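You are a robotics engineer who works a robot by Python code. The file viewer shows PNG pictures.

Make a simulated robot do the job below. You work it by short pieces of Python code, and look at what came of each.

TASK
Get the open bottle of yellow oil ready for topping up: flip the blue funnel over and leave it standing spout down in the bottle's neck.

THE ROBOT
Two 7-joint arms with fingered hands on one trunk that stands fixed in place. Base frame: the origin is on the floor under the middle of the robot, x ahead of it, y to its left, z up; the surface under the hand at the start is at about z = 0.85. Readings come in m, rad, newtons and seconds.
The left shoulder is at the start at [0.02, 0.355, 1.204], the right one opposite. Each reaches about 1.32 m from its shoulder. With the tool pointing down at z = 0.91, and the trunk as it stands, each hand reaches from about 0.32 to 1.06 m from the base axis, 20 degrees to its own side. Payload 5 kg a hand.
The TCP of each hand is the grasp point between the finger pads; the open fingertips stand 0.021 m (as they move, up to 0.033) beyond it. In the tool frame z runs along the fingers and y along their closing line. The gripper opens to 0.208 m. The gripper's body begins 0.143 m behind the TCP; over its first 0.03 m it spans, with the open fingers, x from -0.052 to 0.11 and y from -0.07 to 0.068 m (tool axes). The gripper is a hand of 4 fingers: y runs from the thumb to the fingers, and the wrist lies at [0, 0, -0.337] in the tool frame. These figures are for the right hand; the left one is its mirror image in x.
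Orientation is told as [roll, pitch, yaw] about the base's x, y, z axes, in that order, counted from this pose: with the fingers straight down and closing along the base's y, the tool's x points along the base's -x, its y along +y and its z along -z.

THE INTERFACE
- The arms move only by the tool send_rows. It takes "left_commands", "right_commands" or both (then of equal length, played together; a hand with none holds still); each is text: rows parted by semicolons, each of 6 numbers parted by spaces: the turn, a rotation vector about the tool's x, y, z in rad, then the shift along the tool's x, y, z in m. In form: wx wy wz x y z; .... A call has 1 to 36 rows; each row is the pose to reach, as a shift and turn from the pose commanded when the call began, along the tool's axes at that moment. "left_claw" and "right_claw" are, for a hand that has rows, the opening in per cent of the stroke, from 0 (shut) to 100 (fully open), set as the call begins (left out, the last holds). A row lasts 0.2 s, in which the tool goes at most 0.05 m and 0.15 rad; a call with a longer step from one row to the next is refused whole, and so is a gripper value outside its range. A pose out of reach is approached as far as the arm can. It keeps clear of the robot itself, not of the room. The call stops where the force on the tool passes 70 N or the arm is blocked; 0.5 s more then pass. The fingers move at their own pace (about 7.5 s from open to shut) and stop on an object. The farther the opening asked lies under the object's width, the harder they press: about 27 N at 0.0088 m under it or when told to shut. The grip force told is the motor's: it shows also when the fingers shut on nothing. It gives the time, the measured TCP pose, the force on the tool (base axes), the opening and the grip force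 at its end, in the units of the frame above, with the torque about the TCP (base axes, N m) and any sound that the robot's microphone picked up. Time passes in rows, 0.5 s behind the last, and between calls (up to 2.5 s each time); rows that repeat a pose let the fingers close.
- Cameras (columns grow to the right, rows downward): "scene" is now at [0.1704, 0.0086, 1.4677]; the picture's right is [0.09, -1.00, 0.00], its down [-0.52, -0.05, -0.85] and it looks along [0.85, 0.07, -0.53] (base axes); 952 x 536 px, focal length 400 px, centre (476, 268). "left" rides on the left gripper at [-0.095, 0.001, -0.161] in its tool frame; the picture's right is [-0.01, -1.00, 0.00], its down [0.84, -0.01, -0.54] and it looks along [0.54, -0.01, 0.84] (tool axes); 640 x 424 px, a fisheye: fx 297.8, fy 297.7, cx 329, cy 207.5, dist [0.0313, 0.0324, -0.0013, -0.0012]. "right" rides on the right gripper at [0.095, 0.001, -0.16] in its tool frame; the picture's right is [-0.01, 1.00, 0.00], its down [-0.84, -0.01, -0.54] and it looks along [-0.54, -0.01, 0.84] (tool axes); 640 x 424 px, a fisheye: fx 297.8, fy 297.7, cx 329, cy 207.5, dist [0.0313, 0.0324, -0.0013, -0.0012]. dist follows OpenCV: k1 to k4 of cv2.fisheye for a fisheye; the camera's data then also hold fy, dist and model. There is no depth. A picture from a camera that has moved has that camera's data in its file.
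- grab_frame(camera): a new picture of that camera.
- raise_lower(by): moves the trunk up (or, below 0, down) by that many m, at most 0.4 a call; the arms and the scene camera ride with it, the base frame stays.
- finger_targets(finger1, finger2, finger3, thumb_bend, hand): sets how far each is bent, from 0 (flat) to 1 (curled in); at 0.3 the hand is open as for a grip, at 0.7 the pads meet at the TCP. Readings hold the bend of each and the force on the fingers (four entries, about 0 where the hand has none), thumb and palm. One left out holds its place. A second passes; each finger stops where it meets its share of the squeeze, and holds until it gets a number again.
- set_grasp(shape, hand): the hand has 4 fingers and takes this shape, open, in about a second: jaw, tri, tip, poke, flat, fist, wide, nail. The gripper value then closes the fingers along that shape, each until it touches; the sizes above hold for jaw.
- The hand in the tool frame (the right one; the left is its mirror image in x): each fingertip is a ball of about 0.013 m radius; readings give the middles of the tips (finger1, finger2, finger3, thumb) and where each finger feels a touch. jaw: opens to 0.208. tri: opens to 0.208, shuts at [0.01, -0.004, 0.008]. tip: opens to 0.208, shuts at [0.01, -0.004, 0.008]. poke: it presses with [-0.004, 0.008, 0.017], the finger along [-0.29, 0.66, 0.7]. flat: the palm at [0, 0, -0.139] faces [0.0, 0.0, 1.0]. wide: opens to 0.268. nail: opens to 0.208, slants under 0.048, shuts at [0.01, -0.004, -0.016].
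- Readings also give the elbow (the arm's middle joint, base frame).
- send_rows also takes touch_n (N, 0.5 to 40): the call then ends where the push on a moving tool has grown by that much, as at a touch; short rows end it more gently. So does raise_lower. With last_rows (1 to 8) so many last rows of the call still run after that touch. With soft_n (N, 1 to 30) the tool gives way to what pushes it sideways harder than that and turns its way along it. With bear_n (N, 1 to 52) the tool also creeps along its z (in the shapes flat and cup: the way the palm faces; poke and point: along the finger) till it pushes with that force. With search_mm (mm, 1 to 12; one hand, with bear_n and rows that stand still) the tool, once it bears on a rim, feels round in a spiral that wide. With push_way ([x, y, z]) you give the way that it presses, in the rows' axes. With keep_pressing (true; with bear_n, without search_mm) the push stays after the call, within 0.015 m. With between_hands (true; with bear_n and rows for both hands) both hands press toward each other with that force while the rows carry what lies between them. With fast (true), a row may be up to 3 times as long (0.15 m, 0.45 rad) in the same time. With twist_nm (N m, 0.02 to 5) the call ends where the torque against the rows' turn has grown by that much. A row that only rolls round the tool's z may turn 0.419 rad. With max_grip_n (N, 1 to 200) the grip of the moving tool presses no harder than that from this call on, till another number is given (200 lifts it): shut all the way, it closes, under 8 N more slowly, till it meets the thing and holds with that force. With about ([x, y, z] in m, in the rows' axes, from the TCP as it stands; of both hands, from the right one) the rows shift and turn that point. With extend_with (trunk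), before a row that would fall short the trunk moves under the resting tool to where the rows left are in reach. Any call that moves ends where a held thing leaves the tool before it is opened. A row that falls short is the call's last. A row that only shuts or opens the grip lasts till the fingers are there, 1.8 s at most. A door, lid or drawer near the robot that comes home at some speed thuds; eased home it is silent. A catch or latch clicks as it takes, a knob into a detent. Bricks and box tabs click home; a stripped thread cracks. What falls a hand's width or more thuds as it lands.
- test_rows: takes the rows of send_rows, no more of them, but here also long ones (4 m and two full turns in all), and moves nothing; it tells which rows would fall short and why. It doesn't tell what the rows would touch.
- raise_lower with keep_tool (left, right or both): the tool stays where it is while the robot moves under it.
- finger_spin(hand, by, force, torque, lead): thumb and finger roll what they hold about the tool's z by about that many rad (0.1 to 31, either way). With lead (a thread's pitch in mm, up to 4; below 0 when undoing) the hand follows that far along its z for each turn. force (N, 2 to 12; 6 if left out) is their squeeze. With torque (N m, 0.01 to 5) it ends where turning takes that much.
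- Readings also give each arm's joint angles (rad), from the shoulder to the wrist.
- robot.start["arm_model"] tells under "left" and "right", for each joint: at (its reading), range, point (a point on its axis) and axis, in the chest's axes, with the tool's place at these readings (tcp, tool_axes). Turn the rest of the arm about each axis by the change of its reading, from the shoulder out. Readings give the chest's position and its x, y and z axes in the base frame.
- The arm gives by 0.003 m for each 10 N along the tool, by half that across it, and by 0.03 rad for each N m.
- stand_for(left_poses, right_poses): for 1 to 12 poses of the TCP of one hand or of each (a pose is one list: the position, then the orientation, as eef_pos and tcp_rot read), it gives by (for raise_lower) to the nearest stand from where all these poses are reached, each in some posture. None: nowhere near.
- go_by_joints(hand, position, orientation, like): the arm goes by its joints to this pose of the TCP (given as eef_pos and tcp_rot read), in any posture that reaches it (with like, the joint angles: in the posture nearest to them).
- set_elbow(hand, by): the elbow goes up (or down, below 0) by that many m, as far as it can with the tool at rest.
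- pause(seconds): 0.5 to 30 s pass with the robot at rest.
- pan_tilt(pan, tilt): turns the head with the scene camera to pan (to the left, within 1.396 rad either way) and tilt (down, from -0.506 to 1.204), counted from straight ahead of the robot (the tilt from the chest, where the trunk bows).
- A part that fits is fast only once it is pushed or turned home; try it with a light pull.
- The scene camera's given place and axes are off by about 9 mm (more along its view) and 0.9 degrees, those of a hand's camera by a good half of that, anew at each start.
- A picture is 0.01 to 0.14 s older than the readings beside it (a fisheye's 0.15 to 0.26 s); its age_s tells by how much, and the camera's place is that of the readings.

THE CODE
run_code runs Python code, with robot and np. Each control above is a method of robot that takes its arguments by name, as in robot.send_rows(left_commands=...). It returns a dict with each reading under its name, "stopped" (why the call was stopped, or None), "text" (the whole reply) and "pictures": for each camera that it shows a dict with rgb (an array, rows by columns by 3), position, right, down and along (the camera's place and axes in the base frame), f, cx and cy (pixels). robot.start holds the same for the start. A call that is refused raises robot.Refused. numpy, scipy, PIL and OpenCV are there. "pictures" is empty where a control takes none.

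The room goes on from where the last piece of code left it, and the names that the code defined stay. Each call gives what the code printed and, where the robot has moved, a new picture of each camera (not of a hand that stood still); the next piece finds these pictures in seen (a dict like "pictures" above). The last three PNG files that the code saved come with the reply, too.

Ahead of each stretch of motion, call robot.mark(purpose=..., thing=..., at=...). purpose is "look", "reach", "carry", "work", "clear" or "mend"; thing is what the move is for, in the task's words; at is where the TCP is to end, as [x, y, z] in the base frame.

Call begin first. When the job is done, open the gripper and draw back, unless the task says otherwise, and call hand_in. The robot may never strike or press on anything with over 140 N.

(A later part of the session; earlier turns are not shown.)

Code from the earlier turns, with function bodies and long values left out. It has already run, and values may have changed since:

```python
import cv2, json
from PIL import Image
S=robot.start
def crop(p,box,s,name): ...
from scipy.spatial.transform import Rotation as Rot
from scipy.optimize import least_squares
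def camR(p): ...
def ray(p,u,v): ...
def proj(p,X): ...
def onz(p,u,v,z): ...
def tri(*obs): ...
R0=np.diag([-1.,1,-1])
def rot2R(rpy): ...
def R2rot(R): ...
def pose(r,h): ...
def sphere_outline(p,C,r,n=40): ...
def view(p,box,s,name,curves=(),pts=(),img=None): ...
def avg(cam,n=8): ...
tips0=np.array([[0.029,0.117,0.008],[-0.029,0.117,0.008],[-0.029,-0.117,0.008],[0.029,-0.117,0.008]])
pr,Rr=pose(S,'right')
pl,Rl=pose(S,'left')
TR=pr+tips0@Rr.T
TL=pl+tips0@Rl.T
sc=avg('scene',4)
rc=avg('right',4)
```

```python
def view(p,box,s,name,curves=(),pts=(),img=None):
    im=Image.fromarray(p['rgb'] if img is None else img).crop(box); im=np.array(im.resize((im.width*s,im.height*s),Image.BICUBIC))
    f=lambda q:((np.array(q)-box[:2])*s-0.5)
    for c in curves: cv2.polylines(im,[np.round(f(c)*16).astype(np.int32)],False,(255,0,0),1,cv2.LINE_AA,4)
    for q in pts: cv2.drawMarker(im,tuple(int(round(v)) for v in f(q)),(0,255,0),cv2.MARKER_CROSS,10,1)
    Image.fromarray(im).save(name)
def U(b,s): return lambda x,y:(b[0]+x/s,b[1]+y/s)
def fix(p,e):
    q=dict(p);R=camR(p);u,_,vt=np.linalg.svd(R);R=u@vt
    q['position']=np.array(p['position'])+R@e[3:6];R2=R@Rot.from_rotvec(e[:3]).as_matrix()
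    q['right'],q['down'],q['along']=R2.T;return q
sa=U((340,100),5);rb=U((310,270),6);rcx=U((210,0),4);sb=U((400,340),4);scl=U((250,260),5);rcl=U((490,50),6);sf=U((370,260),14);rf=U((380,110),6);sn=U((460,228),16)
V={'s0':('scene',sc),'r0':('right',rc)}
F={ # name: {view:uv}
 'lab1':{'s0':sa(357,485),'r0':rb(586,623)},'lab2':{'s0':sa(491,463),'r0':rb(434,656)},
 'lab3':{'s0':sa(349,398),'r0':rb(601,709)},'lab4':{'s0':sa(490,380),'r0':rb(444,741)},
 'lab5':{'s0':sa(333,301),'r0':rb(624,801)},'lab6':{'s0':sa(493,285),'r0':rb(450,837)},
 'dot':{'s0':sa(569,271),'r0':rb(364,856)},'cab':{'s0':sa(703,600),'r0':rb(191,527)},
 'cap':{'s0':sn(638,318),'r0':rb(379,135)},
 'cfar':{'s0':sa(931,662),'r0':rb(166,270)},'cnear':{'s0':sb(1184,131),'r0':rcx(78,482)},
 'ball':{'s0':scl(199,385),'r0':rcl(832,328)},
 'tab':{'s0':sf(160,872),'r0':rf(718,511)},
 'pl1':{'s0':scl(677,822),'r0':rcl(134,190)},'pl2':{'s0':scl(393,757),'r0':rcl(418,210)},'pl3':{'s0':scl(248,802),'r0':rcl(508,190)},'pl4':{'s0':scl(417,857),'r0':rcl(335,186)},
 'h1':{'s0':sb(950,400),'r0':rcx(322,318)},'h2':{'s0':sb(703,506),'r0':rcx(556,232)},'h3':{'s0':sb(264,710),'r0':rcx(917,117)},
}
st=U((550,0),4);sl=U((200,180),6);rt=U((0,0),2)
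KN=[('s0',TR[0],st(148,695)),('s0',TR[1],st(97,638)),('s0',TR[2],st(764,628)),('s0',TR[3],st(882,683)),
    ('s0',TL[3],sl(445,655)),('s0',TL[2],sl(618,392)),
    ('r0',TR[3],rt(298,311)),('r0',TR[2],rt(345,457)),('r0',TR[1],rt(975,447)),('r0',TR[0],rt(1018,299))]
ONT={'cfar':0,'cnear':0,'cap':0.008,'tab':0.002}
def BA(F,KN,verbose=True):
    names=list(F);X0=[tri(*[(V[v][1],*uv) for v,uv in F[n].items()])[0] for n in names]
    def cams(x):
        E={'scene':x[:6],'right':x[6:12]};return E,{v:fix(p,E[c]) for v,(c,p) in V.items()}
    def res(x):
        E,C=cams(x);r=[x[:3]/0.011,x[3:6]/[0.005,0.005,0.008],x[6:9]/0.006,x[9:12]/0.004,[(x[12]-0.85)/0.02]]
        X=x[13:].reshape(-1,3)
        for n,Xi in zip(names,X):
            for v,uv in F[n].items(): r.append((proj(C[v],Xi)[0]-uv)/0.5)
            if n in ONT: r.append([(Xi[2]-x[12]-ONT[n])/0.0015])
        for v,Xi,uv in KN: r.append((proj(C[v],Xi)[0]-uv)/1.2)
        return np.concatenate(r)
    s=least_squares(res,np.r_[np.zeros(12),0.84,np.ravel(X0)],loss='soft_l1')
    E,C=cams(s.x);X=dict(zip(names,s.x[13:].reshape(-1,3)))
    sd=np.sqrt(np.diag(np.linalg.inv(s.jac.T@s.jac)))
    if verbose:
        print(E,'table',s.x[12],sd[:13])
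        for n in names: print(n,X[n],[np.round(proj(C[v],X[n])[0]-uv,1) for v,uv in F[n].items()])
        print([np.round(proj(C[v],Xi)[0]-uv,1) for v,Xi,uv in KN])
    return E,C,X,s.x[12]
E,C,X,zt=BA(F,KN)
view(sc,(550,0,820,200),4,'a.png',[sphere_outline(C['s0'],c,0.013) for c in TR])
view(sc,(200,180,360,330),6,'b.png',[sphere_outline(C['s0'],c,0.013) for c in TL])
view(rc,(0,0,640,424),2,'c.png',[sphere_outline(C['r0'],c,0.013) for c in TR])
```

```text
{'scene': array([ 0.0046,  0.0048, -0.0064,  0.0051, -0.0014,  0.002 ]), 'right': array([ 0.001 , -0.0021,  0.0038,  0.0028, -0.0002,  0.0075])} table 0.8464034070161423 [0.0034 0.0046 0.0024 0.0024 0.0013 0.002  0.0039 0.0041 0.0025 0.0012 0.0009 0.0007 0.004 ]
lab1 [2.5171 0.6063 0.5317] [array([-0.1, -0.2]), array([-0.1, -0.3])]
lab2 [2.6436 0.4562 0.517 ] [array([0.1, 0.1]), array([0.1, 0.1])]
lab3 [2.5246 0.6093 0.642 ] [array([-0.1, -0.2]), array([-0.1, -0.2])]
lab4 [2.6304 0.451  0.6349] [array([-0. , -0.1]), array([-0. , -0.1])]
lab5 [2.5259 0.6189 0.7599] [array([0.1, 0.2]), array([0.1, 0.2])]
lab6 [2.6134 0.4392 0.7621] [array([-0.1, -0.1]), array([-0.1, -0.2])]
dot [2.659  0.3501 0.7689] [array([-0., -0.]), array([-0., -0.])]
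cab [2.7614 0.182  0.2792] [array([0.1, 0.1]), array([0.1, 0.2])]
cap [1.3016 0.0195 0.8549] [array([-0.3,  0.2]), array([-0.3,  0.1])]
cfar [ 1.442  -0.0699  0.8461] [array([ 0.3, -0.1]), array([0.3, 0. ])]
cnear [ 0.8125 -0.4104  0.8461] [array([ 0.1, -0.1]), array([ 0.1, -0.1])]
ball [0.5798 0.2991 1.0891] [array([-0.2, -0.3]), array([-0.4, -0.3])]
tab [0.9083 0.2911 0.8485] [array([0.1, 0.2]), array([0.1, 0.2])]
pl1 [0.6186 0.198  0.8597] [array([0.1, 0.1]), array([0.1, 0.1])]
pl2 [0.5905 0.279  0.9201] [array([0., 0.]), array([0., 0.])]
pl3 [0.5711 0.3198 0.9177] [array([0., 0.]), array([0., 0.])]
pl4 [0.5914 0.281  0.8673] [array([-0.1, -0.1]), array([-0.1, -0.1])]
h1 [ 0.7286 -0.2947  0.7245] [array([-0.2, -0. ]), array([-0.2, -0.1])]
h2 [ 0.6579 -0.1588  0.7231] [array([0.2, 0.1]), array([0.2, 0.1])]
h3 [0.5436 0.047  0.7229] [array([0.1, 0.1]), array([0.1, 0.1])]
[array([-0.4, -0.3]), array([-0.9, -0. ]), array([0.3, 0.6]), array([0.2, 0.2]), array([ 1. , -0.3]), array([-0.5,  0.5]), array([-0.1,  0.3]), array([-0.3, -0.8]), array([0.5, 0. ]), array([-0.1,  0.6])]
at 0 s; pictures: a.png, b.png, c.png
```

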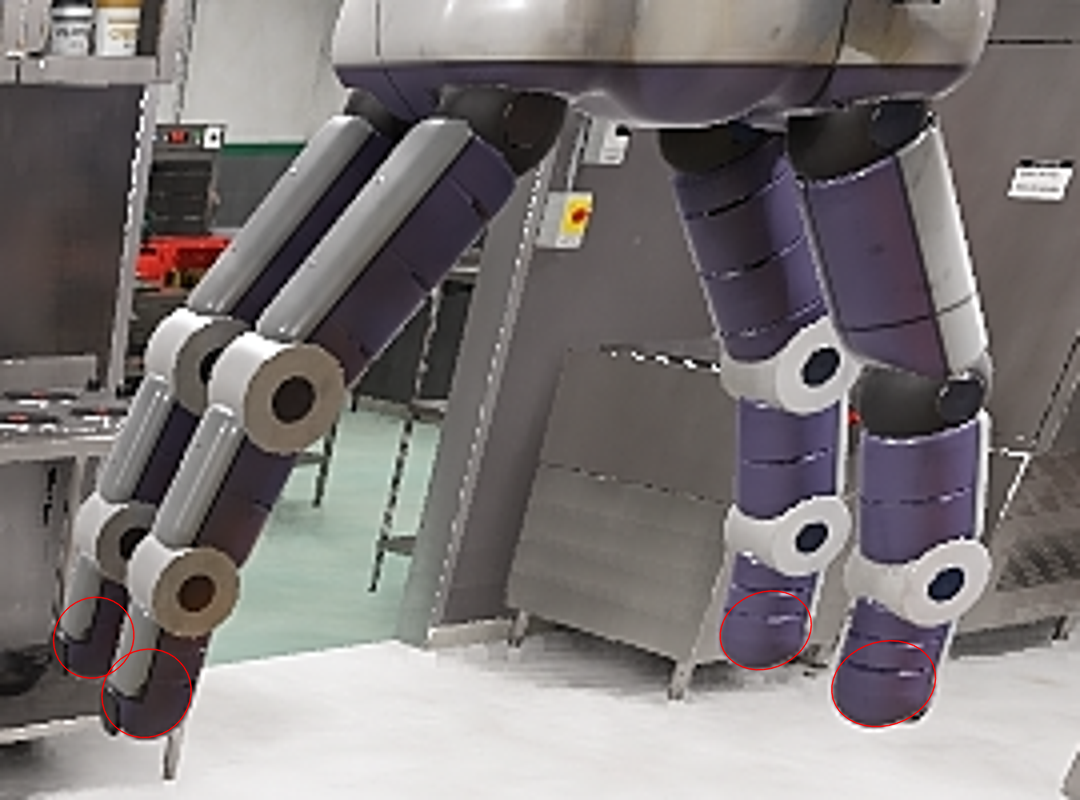

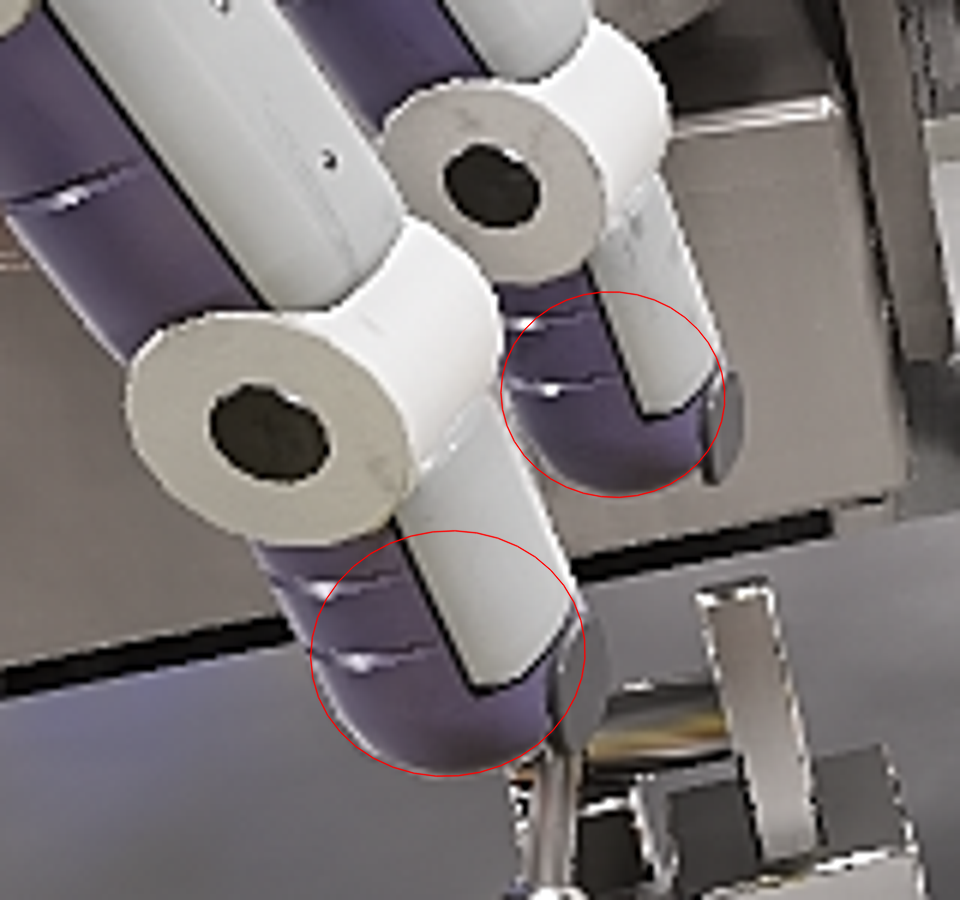

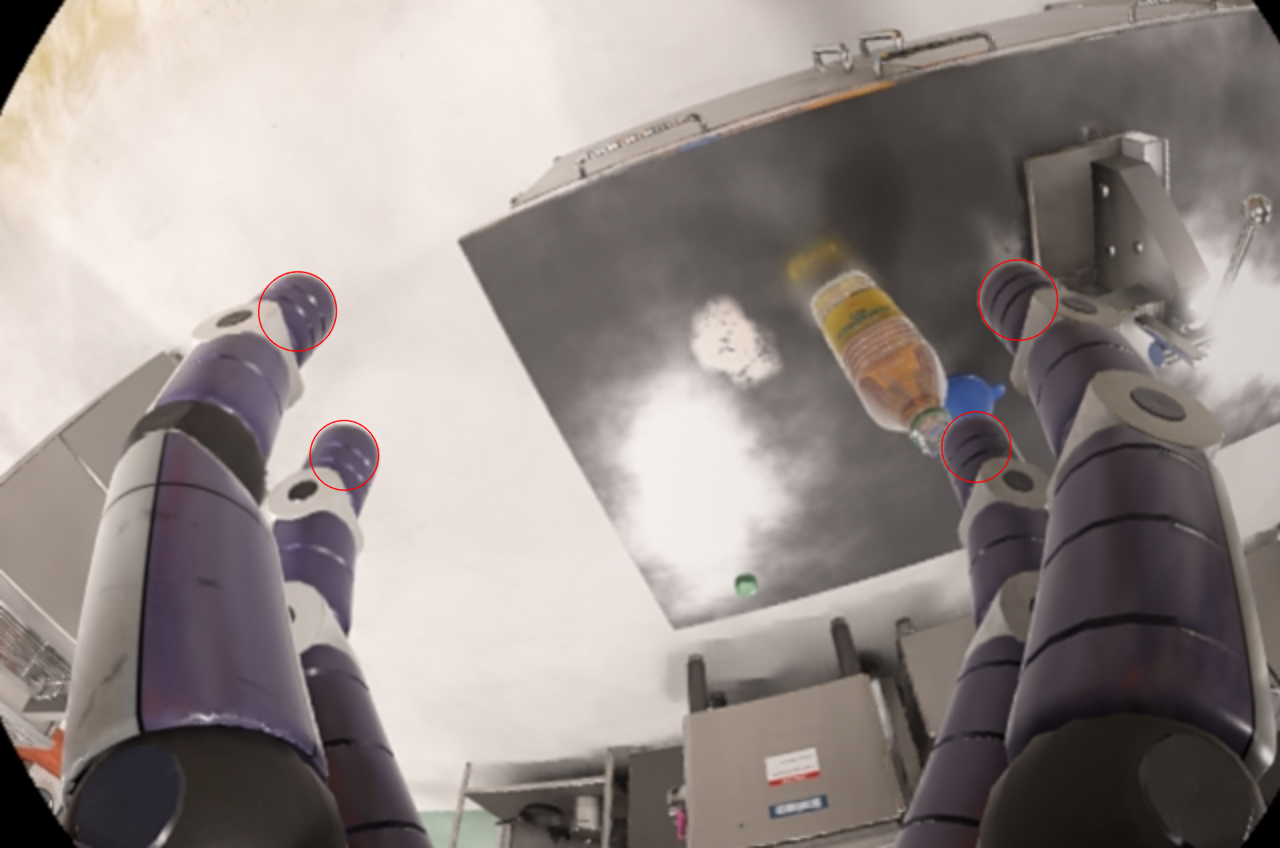

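```python
cs=C['s0'];cr=C['r0']
def circ(c,r,ax=(0,0,1),n=60):
    ax=np.array(ax,float);ax/=np.linalg.norm(ax);a=np.cross(ax,[0.31,0.9,0.1]);a/=np.linalg.norm(a);b=np.cross(ax,a);t=np.linspace(0,2*np.pi,n)
    return np.array(c)+r*(np.outer(np.cos(t),a)+np.outer(np.sin(t),b))
def fitc(P):
    s=least_squares(lambda x:np.hypot(P[:,0]-x[0],P[:,1]-x[1])-x[2],[*P[:,:2].mean(0),0.05]);return s.x,s.fun
P=np.array([onz(cs,*sf(*q),zt) for q in [(290,912),(380,948),(490,962),(600,950),(720,910),(820,838)]]+[onz(cs,*sf(*q),zt+0.004) for q in [(868,725),(212,785)]]+[onz(cs,*sf(*q),zt+0.006) for q in [(840,650),(232,705)]])
print(fitc(P))
fc=fitc(P)[0]
def onaxis(p,uv,xy):
    o,d=ray(p,*uv);t=np.dot(np.array(xy)-o[:2],d[:2])/np.dot(d[:2],d[:2]);return o+t*d
print('tip',onaxis(cs,sf(483,160),fc[:2]),'junction',onaxis(cs,sf(506,422),fc[:2]))
print('tip w',np.linalg.norm(onaxis(cs,sf(446,165),fc[:2])-onaxis(cs,sf(520,160),fc[:2])),'junc w',np.linalg.norm(onaxis(cs,sf(460,420),fc[:2])-onaxis(cs,sf(552,412),fc[:2])))
print('right cam rim',[np.hypot(*(onz(cr,*rf(*q),zt+0.003)[:2]-fc[:2])) for q in [(570,472),(620,464),(670,480),(703,540),(695,580)]])
print('green ring',tri((cs,*sn(413,372)),(cr,*rf(510,620))),'lip',tri((cs,*sn(418,245)),(cr,*rf(535,655))))
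N=tri((cs,*sn(413,372)),(cr,*rf(510,620)))[0]
print('lip on axis',onaxis(cs,sn(418,245),N[:2]),'w',np.linalg.norm(onaxis(cs,sn(285,245),N[:2])-onaxis(cs,sn(552,245),N[:2])))
print('bottle edges',onaxis(cs,(462,290),N[:2]),onaxis(cs,(508.5,290),N[:2]))
# clipper
print('plate',[onz(cs,*scl(*q),0.859) for q in [(677,822),(565,433),(195,990)]])
print('post top',tri((cs,*scl(362,95)),(cr,*rcl(660,775))))
print('wedge top',tri((cs,*scl(310,347)),(cr,*rcl(600,572))))
print('block',tri((cs,*scl(322,352)),(cr,*rcl(540,600))))
view(sc,(370,260,445,335),12,'a.png',[proj(cs,circ([*fc[:2],zt+h],r)) for h,r in [(0,fc[2]),(0.006,fc[2])]])
view(rc,(440,180,510,240),14,'b.png',[proj(cr,circ([*fc[:2],zt+h],r)) for h,r in [(0,fc[2])]]+[proj(cr,circ(N,0.018)),proj(cr,circ(N+[0,0,0.017],0.0155))])
view(sc,(460,228,520,288),14,'c.png',[proj(cs,circ(N,0.018)),proj(cs,circ(N+[0,0,0.017],0.0155))])
```

```text
(array([0.9503, 0.2342, 0.057 ]), array([ 0.0006,  0.0001, -0.    , -0.0005, -0.0005, -0.0001,  0.0012,  0.0006, -0.0006, -0.0008]))
tip [0.9503 0.2341 0.9716] junction [0.9502 0.2346 0.9186]
tip w 0.012204077847469795 junc w 0.015628000652891626
right cam rim [np.float64(0.05749240789393892), np.float64(0.05785950503617808), np.float64(0.05880215904186178), np.float64(0.06086309062773258), np.float64(0.06025071788227202)]
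green ring (array([0.8305, 0.0381, 1.1021]), [0.0006, 0.0006]) lip (array([0.8297, 0.0379, 1.1196]), [0.0004, 0.0004])
lip on axis [0.8305 0.0382 1.1195] w 0.030979506808969208
bottle edges [0.8248 0.0838 1.0151] [ 0.8296 -0.0084  1.018 ]
plate [array([0.6193, 0.1985, 0.859 ]), array([0.8108, 0.303 , 0.859 ]), array([0.542 , 0.3374, 0.859 ])]
post top (array([0.7243, 0.3123, 1.0919]), [0.0001, 0.0001])
wedge top (array([0.6811, 0.3285, 1.0171]), [0.002, 0.002])
block (array([0.7023, 0.3368, 0.9933]), [0.0008, 0.0008])
at 0 s; pictures: a.png, b.png, c.png
```

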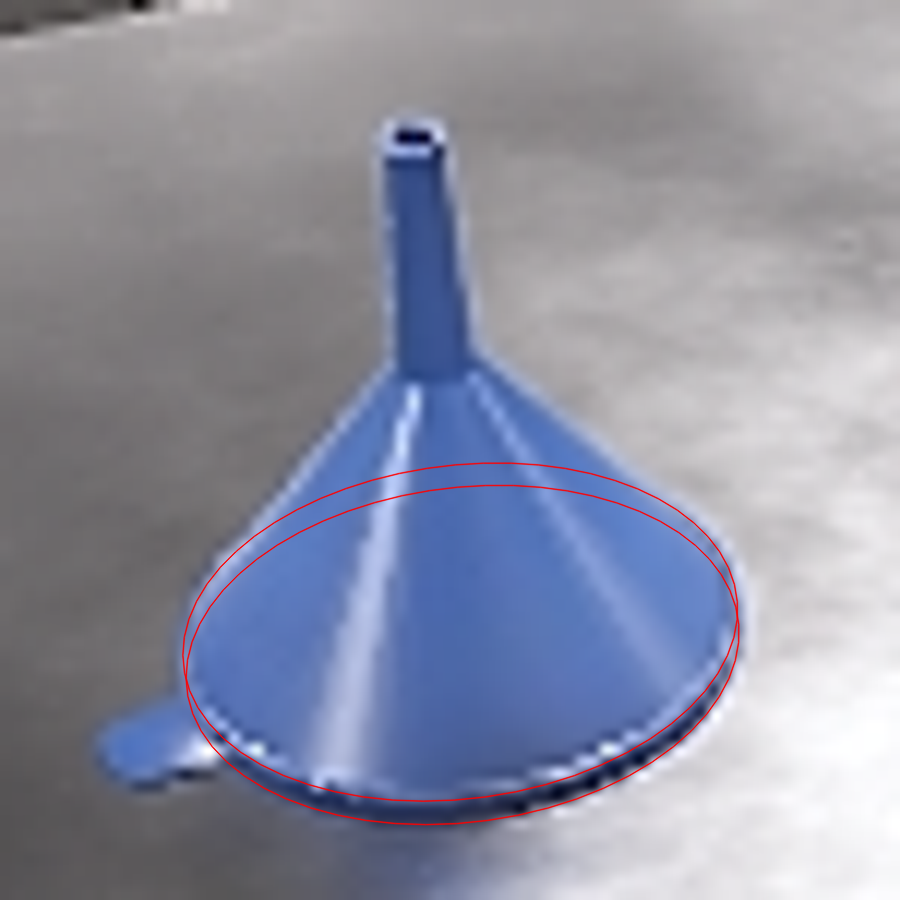

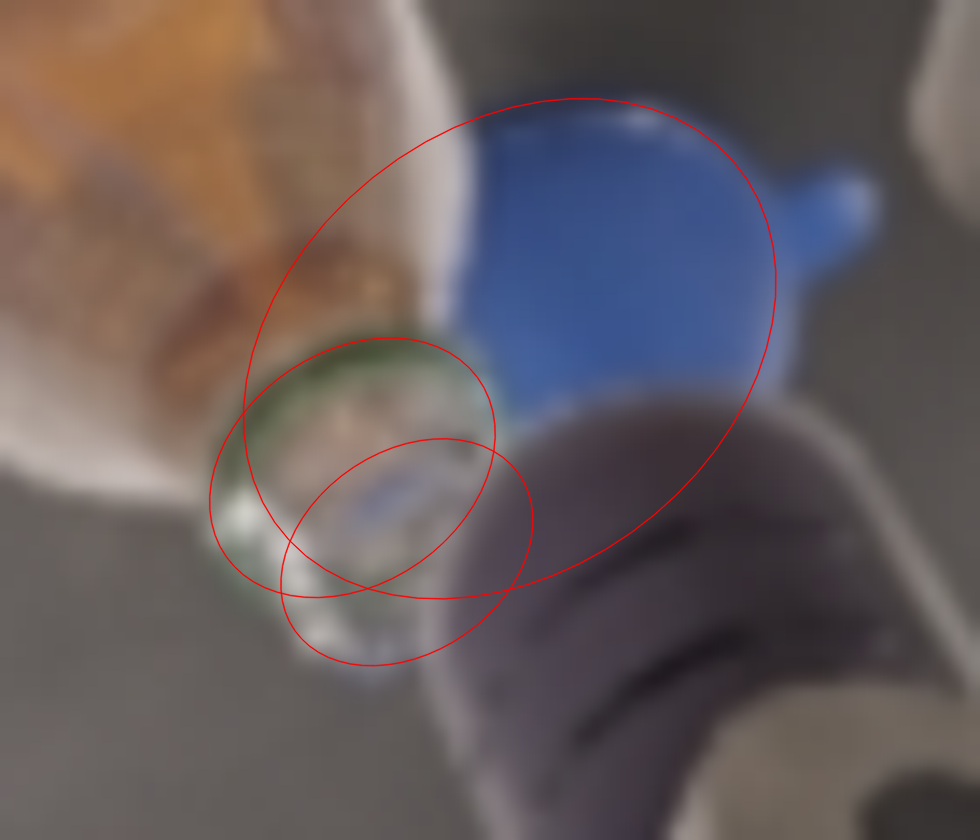

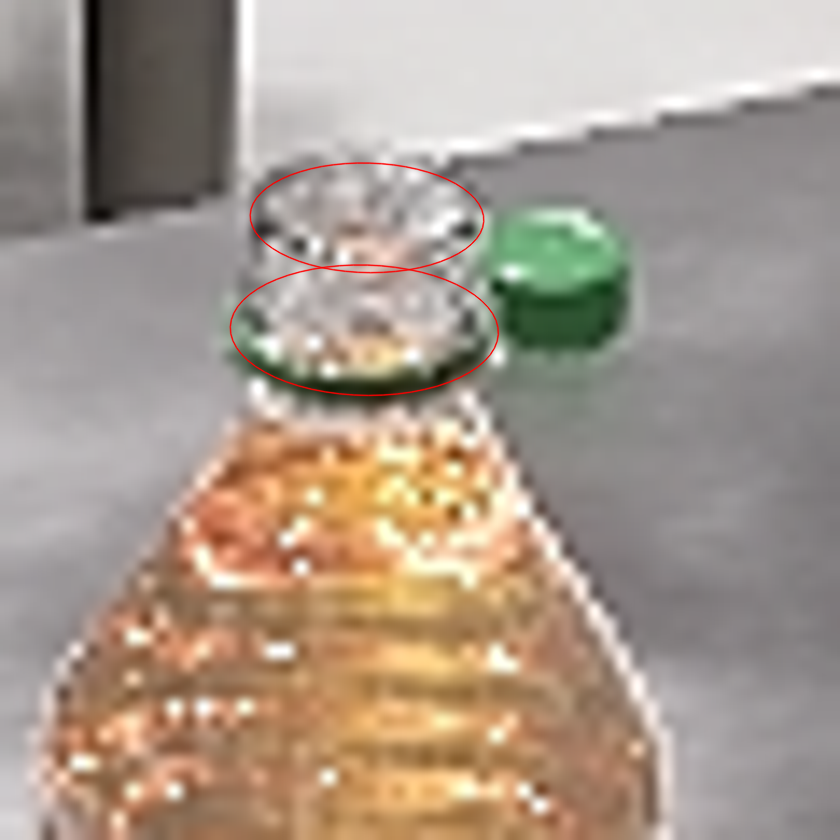

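```python
AM=S['arm_model'];chest=np.array(S['chest position'])
def fk(h,q):
    m=AM[h];R=np.eye(3);t=np.zeros(3);pts=[];axs=[]
    for a0,p,ax,qi in zip(m['at'],m['point'],m['axis'],q):
        p=np.array(p);ax=np.array(ax)/np.linalg.norm(ax)
        pts.append(R@p+t+chest);axs.append(R@ax)
        Ri=Rot.from_rotvec(ax*(qi-a0)).as_matrix();t=R@(p-Ri@p)+t;R=R@Ri
    return R@m['tcp']+t+chest,R@np.array(m['tool_axes']).T,np.array(pts),np.array(axs)
def ikpath(h,q,path):
    q=np.array(q,float);out=[]
    for p,R in path:
        for it in range(30):
            x,Rx,pts,axs=fk(h,q);e=np.r_[p-x,Rot.from_matrix(R@Rx.T).as_rotvec()]
            if np.linalg.norm(e)<1e-4:break
            J=np.vstack([np.cross(axs,x-pts).T,axs.T]);q=q+J.T@np.linalg.solve(J@J.T+1e-4*np.eye(6),e)*0.7
        out.append(q.copy())
    return np.array(out)
def Rtool(yaw,tilt,roll):
    # fingers along yaw, tilted down by tilt; roll 0: tool x down/back
    return Rot.from_euler('z',yaw,degrees=True).as_matrix()@Rot.from_euler('y',tilt-90,degrees=True).as_matrix()@R0@Rot.from_euler('z',roll,degrees=True).as_matrix()
PIN=np.array([0.01,-0.004,0.004])
from scipy.interpolate import PchipInterpolator
def mkpath(keys,step=0.04,rstep=0.12,ease=True):
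    # keys: pinch xyz, yaw, tilt, roll
    K=np.array(keys,float)
    d=[max(np.linalg.norm(b[:3]-a[:3])/step,Rot.from_matrix(Rtool(*a[3:]).T@Rtool(*b[3:])).magnitude()/rstep) for a,b in zip(K,K[1:])]
    s=np.r_[0,np.cumsum(d)];f=PchipInterpolator(s,K);ss=np.linspace(0,s[-1],400)
    P=lambda k:(k[:3]-Rtool(*k[3:])@PIN,Rtool(*k[3:]))
    D=[P(k) for k in f(ss)]
    L=np.r_[0,np.cumsum([max(np.linalg.norm(b[0]-a[0])/step,Rot.from_matrix(a[1].T@b[1]).magnitude()/rstep) for a,b in zip(D,D[1:])])]
    n=int(np.ceil(L[-1]))+(2 if ease else 0);w=np.ones(n)
    if ease and n>=4:w[0]=w[-1]=0.33;w[1]=w[-2]=0.67
    return [P(k) for k in f(np.interp(np.cumsum(w)/w.sum()*L[-1],L,ss))]
def rows(base,path):
    p0,Rb=base
    return ';'.join(' '.join('%.5f'%v for v in np.r_[Rot.from_matrix(Rb.T@R).as_rotvec(),Rb.T@(p-p0)]) for p,R in path)
k0=[*(pr+Rr@PIN),np.degrees(0.153),90,0]
G=np.array([0.951,0.235,0.927]);NK=np.array([0.8305,0.038,1.1195])
q0=S['right_joint angles']
for r1,r2 in [(0,180),(0,-180),(-180,0),(180,0)]:
    A=mkpath([k0,[0.90,0.15,1.28,18,35,r1*0.8],[0.94,0.232,1.12,18,20,r1],[*G,18,20,r1]])
    B=mkpath([[*G,18,20,r1],[0.945,0.23,1.22,18,15,r1],[0.88,0.12,1.30,30,0,(r1+r2)/2],[*NK[:2],1.22,45,-20,r2],[*NK[:2],1.138,45,-20,r2]])
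    Q=ikpath('right',q0,A+B)
    print(r1,r2,len(A),len(B));print(' grip',Q[len(A)-1],fk('right',Q[len(A)-1])[2][3]);print(' place',Q[-1],fk('right',Q[-1])[2][3]);print(' min',Q.min(0),'max',Q.max(0))
    try: print(robot.test_rows(right_commands=rows((pr,Rr),(A+B)[::-1][::3][::-1]))['text'])
    except Exception as e: print(e)
```

```text
0 180 22 39
 grip [ 1.9324 -0.2843 -2.4093  1.3448 -2.6143  0.8177  3.8243] [ 0.4815 -0.1877  1.348 ]
 place [ 0.6849  0.4304 -0.8321  1.8755 -3.6388  0.1904  5.9762] [ 0.3403 -0.5423  0.8515]
 min [ 0.6849 -0.2843 -2.4093  1.2705 -3.6388  0.1904  2.2033] max [ 2.4168  0.55   -0.8321  1.9552 -0.8226  1.7088  5.9908]
right hand would fall short: row 8, 13, 14, 15, 16, 17, 18, 19, 20, 21 (row 8: joint 5, 7 at its end (1 is at the shoulder); short by 0.031 m and 0.035 rad; another posture of the arm reaches the last pose; with extend_with the robot looks for a place from which the rows are in reach)
right fingertips at the last pose, as now bent (base frame): [[0.914, -0.048, 1.158], [0.928, -0.034, 1.103], [0.764, 0.13, 1.103], [0.748, 0.116, 1.157]]
0 -180 22 39
 grip [ 1.9324 -0.2843 -2.4093  1.3448 -2.6143  0.8177  3.8243] [ 0.4815 -0.1877  1.348 ]
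 place [ 2.1705 -0.6158 -3.3095  1.8756 -3.2734  1.8007  2.1109] [ 0.3878 -0.0652  1.4098]
 min [ 1.9324 -0.6221 -3.3095  1.2705 -3.368   0.6285  2.1109] max [ 2.6497  0.3576 -1.9865  1.9612 -0.8226  1.8007  3.8243]
right hand would fall short: row 8, 15, 16, 17, 18, 19 (row 8: joint 5, 7 at its end (1 is at the shoulder); short by 0.031 m and 0.035 rad; another posture of the arm reaches the last pose; with extend_with the robot looks for a place from which the rows are in reach)
right fingertips at the last pose, as now bent (base frame): [[0.914, -0.048, 1.158], [0.928, -0.034, 1.103], [0.764, 0.13, 1.103], [0.748, 0.116, 1.157]]
-180 0 37 39
 grip [ 1.817  -0.1836 -2.2712  1.3639 -2.7088  0.8991  0.5477] [ 0.5075 -0.2336  1.3009]
 place [ 0.6706  0.4137 -0.7933  1.9152 -3.3996  0.2165  2.581 ] [ 0.3378 -0.5352  0.8456]
 min [ 0.6706 -0.1836 -2.2712  1.2674 -3.3996  0.2165  0.2731] max [ 2.4115  0.4942 -0.7933  1.9808 -0.8201  1.7271  2.6022]
right hand would fall short: row 11, 17, 20, 21, 22, 23, 24 (row 11: the arm would meet the robot's body; short by 0.093 m and 5.166 rad; another posture of the arm reaches the last pose; with extend_with the robot looks for a place from which the rows are in reach)
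right fingertips at the last pose, as now bent (base frame): [[0.753, 0.131, 1.122], [0.739, 0.117, 1.176], [0.903, -0.047, 1.176], [0.918, -0.035, 1.121]]
180 0 35 39
 grip [ 2.0408 -1.1351 -3.6291  1.3642  0.2067 -0.3657  5.5533] [0.2414 0.1001 1.2785]
 place [ 1.8307 -1.0889 -4.0179  1.9156  0.3516 -1.736   2.6937] [0.2796 0.0838 1.2474]
 min [ 1.8307 -1.2378 -4.0522  1.2659 -0.8527 -1.736   2.2369] max [ 2.7575  0.3602 -2.0253  1.9763  0.3516  1.7188  5.7351]
right hand would fall short: row 4, 5, 6, 7, 8, 9, 10, 11 (row 4: joint 3, 7 at its end (1 is at the shoulder); short by 0.016 m and 0.105 rad; another posture of the arm reaches the last pose; with extend_with the robot looks for a place from which the rows are in reach)
right fingertips at the last pose, as now bent (base frame): [[0.753, 0.131, 1.122], [0.739, 0.117, 1.176], [0.903, -0.047, 1.176], [0.918, -0.035, 1.121]]
at 0 s; pictures: scene
```

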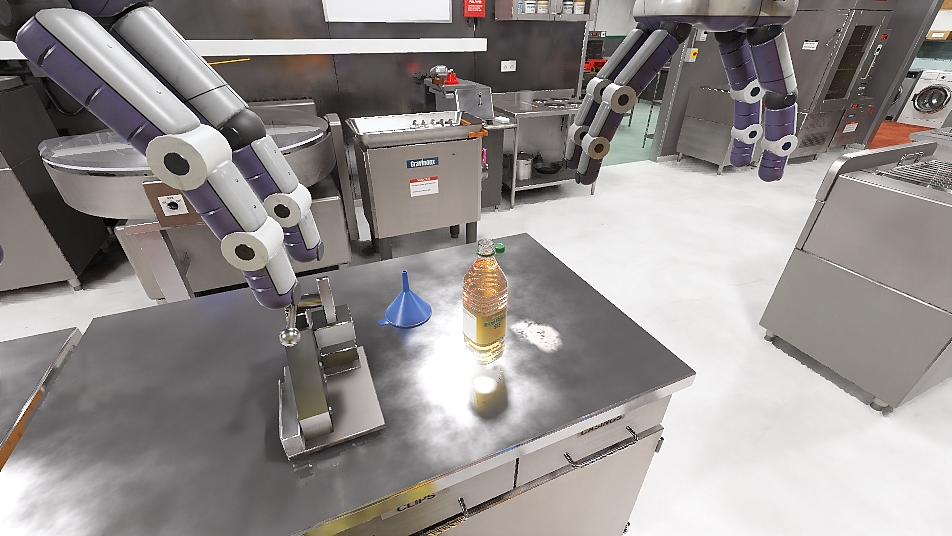

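```python
rng=np.random.default_rng(0)
def iks(h,p,R,n=60):
    lo,hi=np.array(AM[h]['range']).T;out=[]
    for i in range(n):
        def res(q):
            x,Rx,_,_=fk(h,q);return np.r_[p-x,0.3*Rot.from_matrix(R@Rx.T).as_rotvec()]
        def jac(q):
            x,Rx,pts,axs=fk(h,q);return -np.vstack([np.cross(axs,x-pts).T,0.3*axs.T])
        s=least_squares(res,rng.uniform(lo,hi),jac,bounds=(lo,hi),max_nfev=40)
        if s.cost<1e-8: out.append(np.r_[s.x,fk(h,s.x)[2][3]])
    out=np.array(out);return out[np.lexsort((out[:,-1],out[:,5]>0))] if len(out) else out
def PP(k): R=Rtool(*k[3:]);return np.array(k[:3])-R@PIN,R
np.set_printoptions(precision=2)
for nm,k in [('grip cam below',[*G,18,20,0]),('grip cam top',[*G,18,20,180]),('place cam top',[*NK[:2],1.138,45,-20,180]),('place cam below',[*NK[:2],1.138,45,-20,0])]:
    o=iks('right',*PP(k),n=30);print(nm);print(o)
np.set_printoptions(precision=4)
```

```text
grip cam below
[[ 0.65 -0.4  -0.57  1.34 -0.4  -0.95 -1.14  0.32 -0.14  0.85]
 [ 0.77 -0.26 -0.77  1.35 -0.29 -1.01 -0.92  0.38 -0.2   0.87]
 [ 1.23 -0.02 -1.43  1.34  0.07 -1.08 -0.28  0.5  -0.31  1.04]
 [ 1.38 -0.01 -1.63  1.34  0.17 -1.06 -0.09  0.52 -0.31  1.1 ]
 [ 1.8  -0.17 -2.2   1.35  0.45 -0.91  0.46  0.51 -0.24  1.29]
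 [ 1.63 -0.07 -1.96  1.34 -2.81  0.99 -2.92  0.53 -0.28  1.22]
 [ 1.69 -0.1  -2.04  1.34 -2.77  0.96 -2.84  0.52 -0.27  1.24]
 [ 1.82 -0.18 -2.23  1.34 -2.68  0.89 -2.65  0.51 -0.23  1.3 ]]
grip cam top
[[ 0.61 -0.39 -0.56  1.36 -0.4  -0.93  1.99  0.31 -0.14  0.84]
 [ 0.62 -0.37 -0.58  1.36 -0.39 -0.93  2.01  0.32 -0.15  0.84]
 [ 0.87 -0.13 -0.98  1.36 -0.19 -1.04  2.44  0.42 -0.26  0.9 ]
 [ 0.9  -0.11 -1.02  1.36 -0.17 -1.05  2.48  0.43 -0.27  0.9 ]
 [ 0.91 -0.1  -1.03  1.36 -0.16 -1.05  2.49  0.43 -0.27  0.91]
 [ 1.08 -0.03 -1.27  1.36 -0.04 -1.07  2.72  0.47 -0.3   0.97]
 [ 1.25  0.   -1.5   1.36  0.08 -1.07  2.94  0.51 -0.32  1.05]
 [ 1.28  0.01 -1.54  1.36  0.09 -1.07  2.97  0.51 -0.32  1.06]
 [ 1.28  0.01 -1.54  1.36  0.1  -1.07  2.98  0.51 -0.32  1.06]
 [ 1.29  0.01 -1.55  1.36  0.1  -1.07  2.99  0.51 -0.32  1.06]
 [ 1.64 -0.07 -2.02  1.36  0.33 -0.98 -2.85  0.53 -0.28  1.22]
 [ 0.62 -0.38 -0.57  1.36  2.74  0.93 -1.14  0.31 -0.15  0.84]
 [ 0.75 -0.22 -0.8   1.36  2.86  1.   -0.89  0.38 -0.22  0.86]
 [ 1.57 -0.04 -1.92  1.36 -2.86  1.01  0.2   0.53 -0.3   1.19]
 [ 1.58 -0.05 -1.94  1.36 -2.85  1.    0.21  0.53 -0.3   1.2 ]]
place cam top
[[ 0.44  0.1  -0.43  1.88  0.97 -0.35  1.04  0.27 -0.39  0.76]
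 [ 0.32 -0.39 -0.03  1.88  1.05 -0.82  0.52  0.21 -0.16  0.77]
 [ 0.56  0.3  -0.64  1.88  0.44 -0.18  1.76  0.31 -0.48  0.8 ]
 [ 0.61  0.36 -0.72  1.88  0.04 -0.16  2.22  0.32 -0.51  0.82]
 [ 0.61  0.36 -0.73  1.88 -0.02 -0.16  2.28  0.32 -0.51  0.82]
 [ 0.64  0.39 -0.77  1.88 -0.21 -0.17  2.5   0.33 -0.52  0.83]
 [ 0.79  0.51 -0.98  1.88 -0.85 -0.27 -3.    0.36 -0.57  0.89]
 [ 0.8   0.51 -0.99  1.88 -0.86 -0.28 -2.98  0.36 -0.58  0.9 ]
 [ 1.14  0.62 -1.43  1.88 -1.07 -0.56 -2.51  0.42 -0.62  1.03]
 [ 1.65  0.54 -2.07  1.88 -1.01 -0.96 -2.18  0.47 -0.59  1.22]
 [ 0.51  0.23 -0.56  1.88 -2.4   0.24 -1.76  0.29 -0.45  0.78]
 [ 0.58  0.32 -0.67  1.88 -2.86  0.17 -1.21  0.31 -0.49  0.81]
 [ 0.78  0.5  -0.96  1.88  2.32  0.26  0.1   0.36 -0.57  0.89]]
place cam below
[[ 0.33 -0.3  -0.11  1.92  1.01 -0.75 -2.49  0.21 -0.2   0.76]
 [ 0.5   0.2  -0.53  1.92  0.7  -0.29 -1.73  0.29 -0.44  0.78]
 [ 0.66  0.41 -0.78  1.92 -0.21 -0.21 -0.61  0.34 -0.53  0.84]
 [ 0.72  0.46 -0.87  1.92 -0.49 -0.24 -0.28  0.35 -0.55  0.87]
 [ 0.76  0.48 -0.92  1.92 -0.62 -0.27 -0.12  0.36 -0.57  0.88]
 [ 0.76  0.49 -0.92  1.92 -0.62 -0.27 -0.11  0.36 -0.57  0.88]
 [ 0.91  0.57 -1.11  1.92 -0.88 -0.38  0.26  0.38 -0.6   0.94]
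 [ 1.06  0.61 -1.3   1.92 -0.97 -0.49  0.46  0.41 -0.62  1.  ]
 [ 1.8   0.48 -2.22  1.92 -0.93 -1.07  1.03  0.48 -0.57  1.29]
 [ 0.33 -0.31 -0.11  1.92 -2.13  0.76  0.65  0.21 -0.2   0.76]
 [ 0.44  0.1  -0.43  1.92 -2.26  0.38  1.14  0.27 -0.39  0.76]
 [ 0.67  0.42 -0.8   1.92  2.86  0.22  2.61  0.34 -0.54  0.85]
 [ 0.7   0.44 -0.84  1.92  2.72  0.23  2.78  0.35 -0.55  0.86]
 [ 0.76  0.48 -0.91  1.92  2.54  0.26  3.    0.36 -0.56  0.88]
 [ 0.76  0.48 -0.91  1.92  2.54  0.26  3.    0.36 -0.56  0.88]]
at 0 s; pictures: none, as the robot has not moved
```

```python
kpre=[0.94,0.232,1.27,18,24,0]
qg=np.array([1.5,-0.03,-1.8,1.34,0.25,-1.03,0.05])
qg=ikpath('right',qg,[PP([*G,18,20,0])])[-1]
up=mkpath([[*G,18,20,0],kpre]);Qu=ikpath('right',qg,up);qpre=Qu[-1]
print(qg,qpre,fk('right',qpre)[2][3])
for s in np.linspace(0,1,11):
    q=np.array(q0)*(1-s)+qpre*s;x,R,pts,_=fk('right',q);print(round(s,1),x,R[:,2],pts[5])
robot.mark(purpose='reach',thing='blue funnel',at=PP([*G,18,20,0])[0].tolist())
r=robot.set_grasp(shape='tip',hand='right');print(r['text'])
```

```text
[ 1.5002 -0.0305 -1.7891  1.345   0.2533 -1.0295  0.0596] [ 1.8788 -0.0232 -1.5398  1.2975  0.8173 -1.1281 -0.3433] [ 0.5051 -0.3056  1.3586]
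0.0 [ 0.7021 -0.2005  1.3227] [ 0.0034  0.0003 -1.    ] [ 0.701  -0.2005  1.6599]
0.1 [ 0.7175 -0.0534  1.3142] [ 0.0321  0.3164 -0.9481] [ 0.7067 -0.16    1.6339]
0.2 [0.7222 0.0824 1.3384] [ 0.0375  0.602  -0.7976] [ 0.7096 -0.1206  1.6074]
0.3 [0.7286 0.1933 1.3875] [ 0.0559  0.8176 -0.5731] [ 0.7098 -0.0824  1.5808]
0.4 [0.7473 0.2715 1.4468] [ 0.1187  0.9403 -0.319 ] [ 0.7073 -0.0455  1.5544]
0.5 [0.7833 0.3157 1.4983] [ 0.2405  0.9665 -0.0896] [ 0.7023 -0.0102  1.5285]
0.6 [0.8341 0.3299 1.5248] [0.4129 0.9086 0.0631] [0.6949 0.0235 1.5036]
0.7 [0.8895 0.3216 1.5147] [0.6057 0.789  0.1034] [0.6853 0.0556 1.4798]
0.8 [0.9349 0.2991 1.4646] [0.7743 0.6325 0.0213] [0.6738 0.0858 1.4575]
0.9 [0.955  0.2692 1.3816] [ 0.8729  0.4596 -0.1637] [0.6607 0.1143 1.4368]
1.0 [0.9392 0.2359 1.2807] [ 0.8688  0.2823 -0.4067] [0.6462 0.1407 1.4179]
clock: 0.9
left_eef_pos: [0.3826, 0.268, 1.3307]
left_tcp_rot: [0.001, 0.001, 0.155]
left_wrist_force: [-0.5, 0.2, -0.2]
left_ft_torque: [0.02, -0.01, -0.02]
left_width: 0.2079
left_grasp_force: 0.1
left_shape: jaw
left_bend: [0.3, 0.3, 0.3, 0.3]
left_finger forces: [0.0, 0.1, 0.0, 0.0, 0.1, 0.1]
left_fingertips: [[-0.0288, 0.1166, 0.0079], [0.0301, 0.1171, 0.0068], [0.0285, -0.1176, 0.0079], [-0.0291, -0.1171, 0.008]]
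left_joint angles: [-0.155, 2.473, 0.934, 1.997, -0.511, 1.614, -0.435]
left_elbow: [0.1062, 0.6485, 1.6105]
right_eef_pos: [0.7017, -0.2017, 1.322]
right_tcp_rot: [0.001, 0.0, 0.153]
right_wrist_force: [-0.3, 0.6, 0.2]
right_ft_torque: [-0.02, -0.02, -0.02]
right_width: 0.208
right_grasp_force: 0.1
right_shape: tip
right_bend: [0.3, 0.3, 0.3, 0.3]
right_finger forces: [0.0, 0.0, 0.1, 0.0, 0.0, 0.1]
right_fingertips: [[0.0289, 0.1162, 0.0095], [-0.0285, 0.1166, 0.0087], [-0.0286, -0.1159, 0.0092], [0.0289, -0.1172, 0.0079]]
right_joint angles: [2.416, 0.367, -2.019, 1.269, -0.812, 1.733, 2.199]
right_elbow: [0.3547, -0.5071, 1.5591]
trunk travel left (down, up): [-0.582, 0.039]
chest position: [0.0008, 0.0007, 1.2033]
chest axes: [[1.0, 0.0, -0.0006], [0.0, 1.0, 0.0], [0.0006, 0.0, 1.0]]
head pan, tilt: [0.086, 0.553]
at 1 s; pictures: scene
```

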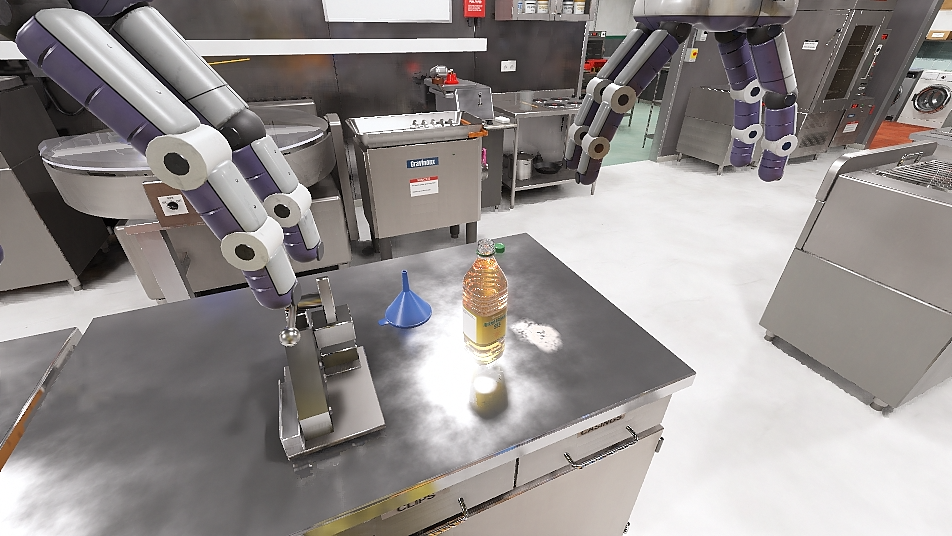

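```python
HP=np.array([[x,y,0.008] for x in(-.042,.042) for y in(-.13,.13)]+[[x,y,-0.143] for x in(-.056,.11) for y in(-.07,.07)]+[[0.11,0,-0.18],[0.11,0,-0.143]])
for kp in ([0.94,0.232,1.25,18,24,0],[0.93,0.228,1.22,18,35,0],[0.92,0.225,1.22,25,35,0]):
  for q3 in (-1.5,-1.8,-2.1,-2.3):
    p,R=PP(kp)
    def res(q):
        x,Rx,_,_=fk('right',q);return np.r_[p-x,0.3*Rot.from_matrix(R@Rx.T).as_rotvec(),q[2]-q3]
    qe=least_squares(res,qpre).x
    T=[fk('right',np.array(q0)*(1-s)+qe*s) for s in np.linspace(0,1,41)];xs=np.array([t[0] for t in T])
    d=(xs[-1]-xs[0]);d/=np.linalg.norm(d)
    hp=np.vstack([t[0]+HP@t[1].T for t in T])
    print(kp,np.round(qe,2),'dev %.3f len %.2f zmax %.2f zmin %.2f handmin %.3f'%(np.linalg.norm(np.cross(xs-xs[0],d),axis=1).max(),np.linalg.norm(np.diff(xs,axis=0),axis=1).sum(),xs[:,2].max(),xs[:,2].min(),hp[:,2].min()))
```

```text
[0.94, 0.232, 1.25, 18, 24, 0] [ 1.82 -0.02 -1.5   1.32  0.75 -1.15 -0.35] dev 0.290 len 0.98 zmax 1.51 zmin 1.26 handmin 1.218
[0.94, 0.232, 1.25, 18, 24, 0] [ 2.04 -0.04 -1.8   1.32  0.96 -0.97 -0.17] dev 0.264 len 0.91 zmax 1.48 zmin 1.26 handmin 1.218
[0.94, 0.232, 1.25, 18, 24, 0] [ 2.25 -0.12 -2.1   1.32  1.16 -0.76 -0.02] dev 0.242 len 0.86 zmax 1.44 zmin 1.26 handmin 1.218
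[0.94, 0.232, 1.25, 18, 24, 0] [ 2.39 -0.22 -2.3   1.32  1.3  -0.59  0.08] dev 0.233 len 0.84 zmax 1.41 zmin 1.26 handmin 1.218
[0.93, 0.228, 1.22, 18, 35, 0] [ 1.85 -0.06 -1.5   1.21  1.   -1.19 -0.49] dev 0.338 len 1.06 zmax 1.55 zmin 1.23 handmin 1.191
[0.93, 0.228, 1.22, 18, 35, 0] [ 2.05 -0.07 -1.8   1.21  1.25 -1.   -0.38] dev 0.313 len 1.00 zmax 1.52 zmin 1.23 handmin 1.191
[0.93, 0.228, 1.22, 18, 35, 0] [ 2.25 -0.15 -2.1   1.21  1.52 -0.78 -0.33] dev 0.292 len 0.96 zmax 1.49 zmin 1.23 handmin 1.191
[0.93, 0.228, 1.22, 18, 35, 0] [ 2.37 -0.23 -2.3   1.21  1.75 -0.62 -0.34] dev 0.284 len 0.94 zmax 1.46 zmin 1.23 handmin 1.191
[0.92, 0.225, 1.22, 25, 35, 0] [ 1.85  0.01 -1.5   1.28  1.05 -1.11 -0.58] dev 0.329 len 1.03 zmax 1.54 zmin 1.23 handmin 1.191
[0.92, 0.225, 1.22, 25, 35, 0] [ 2.06 -0.   -1.8   1.28  1.28 -0.9  -0.47] dev 0.305 len 0.97 zmax 1.51 zmin 1.23 handmin 1.191
[0.92, 0.225, 1.22, 25, 35, 0] [ 2.26 -0.08 -2.1   1.28  1.54 -0.67 -0.42] dev 0.287 len 0.93 zmax 1.48 zmin 1.23 handmin 1.191
[0.92, 0.225, 1.22, 25, 35, 0] [ 2.38 -0.17 -2.3   1.28  1.77 -0.51 -0.45] dev 0.281 len 0.92 zmax 1.46 zmin 1.23 handmin 1.191
at 1 s; pictures: none, as the robot has not moved
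```

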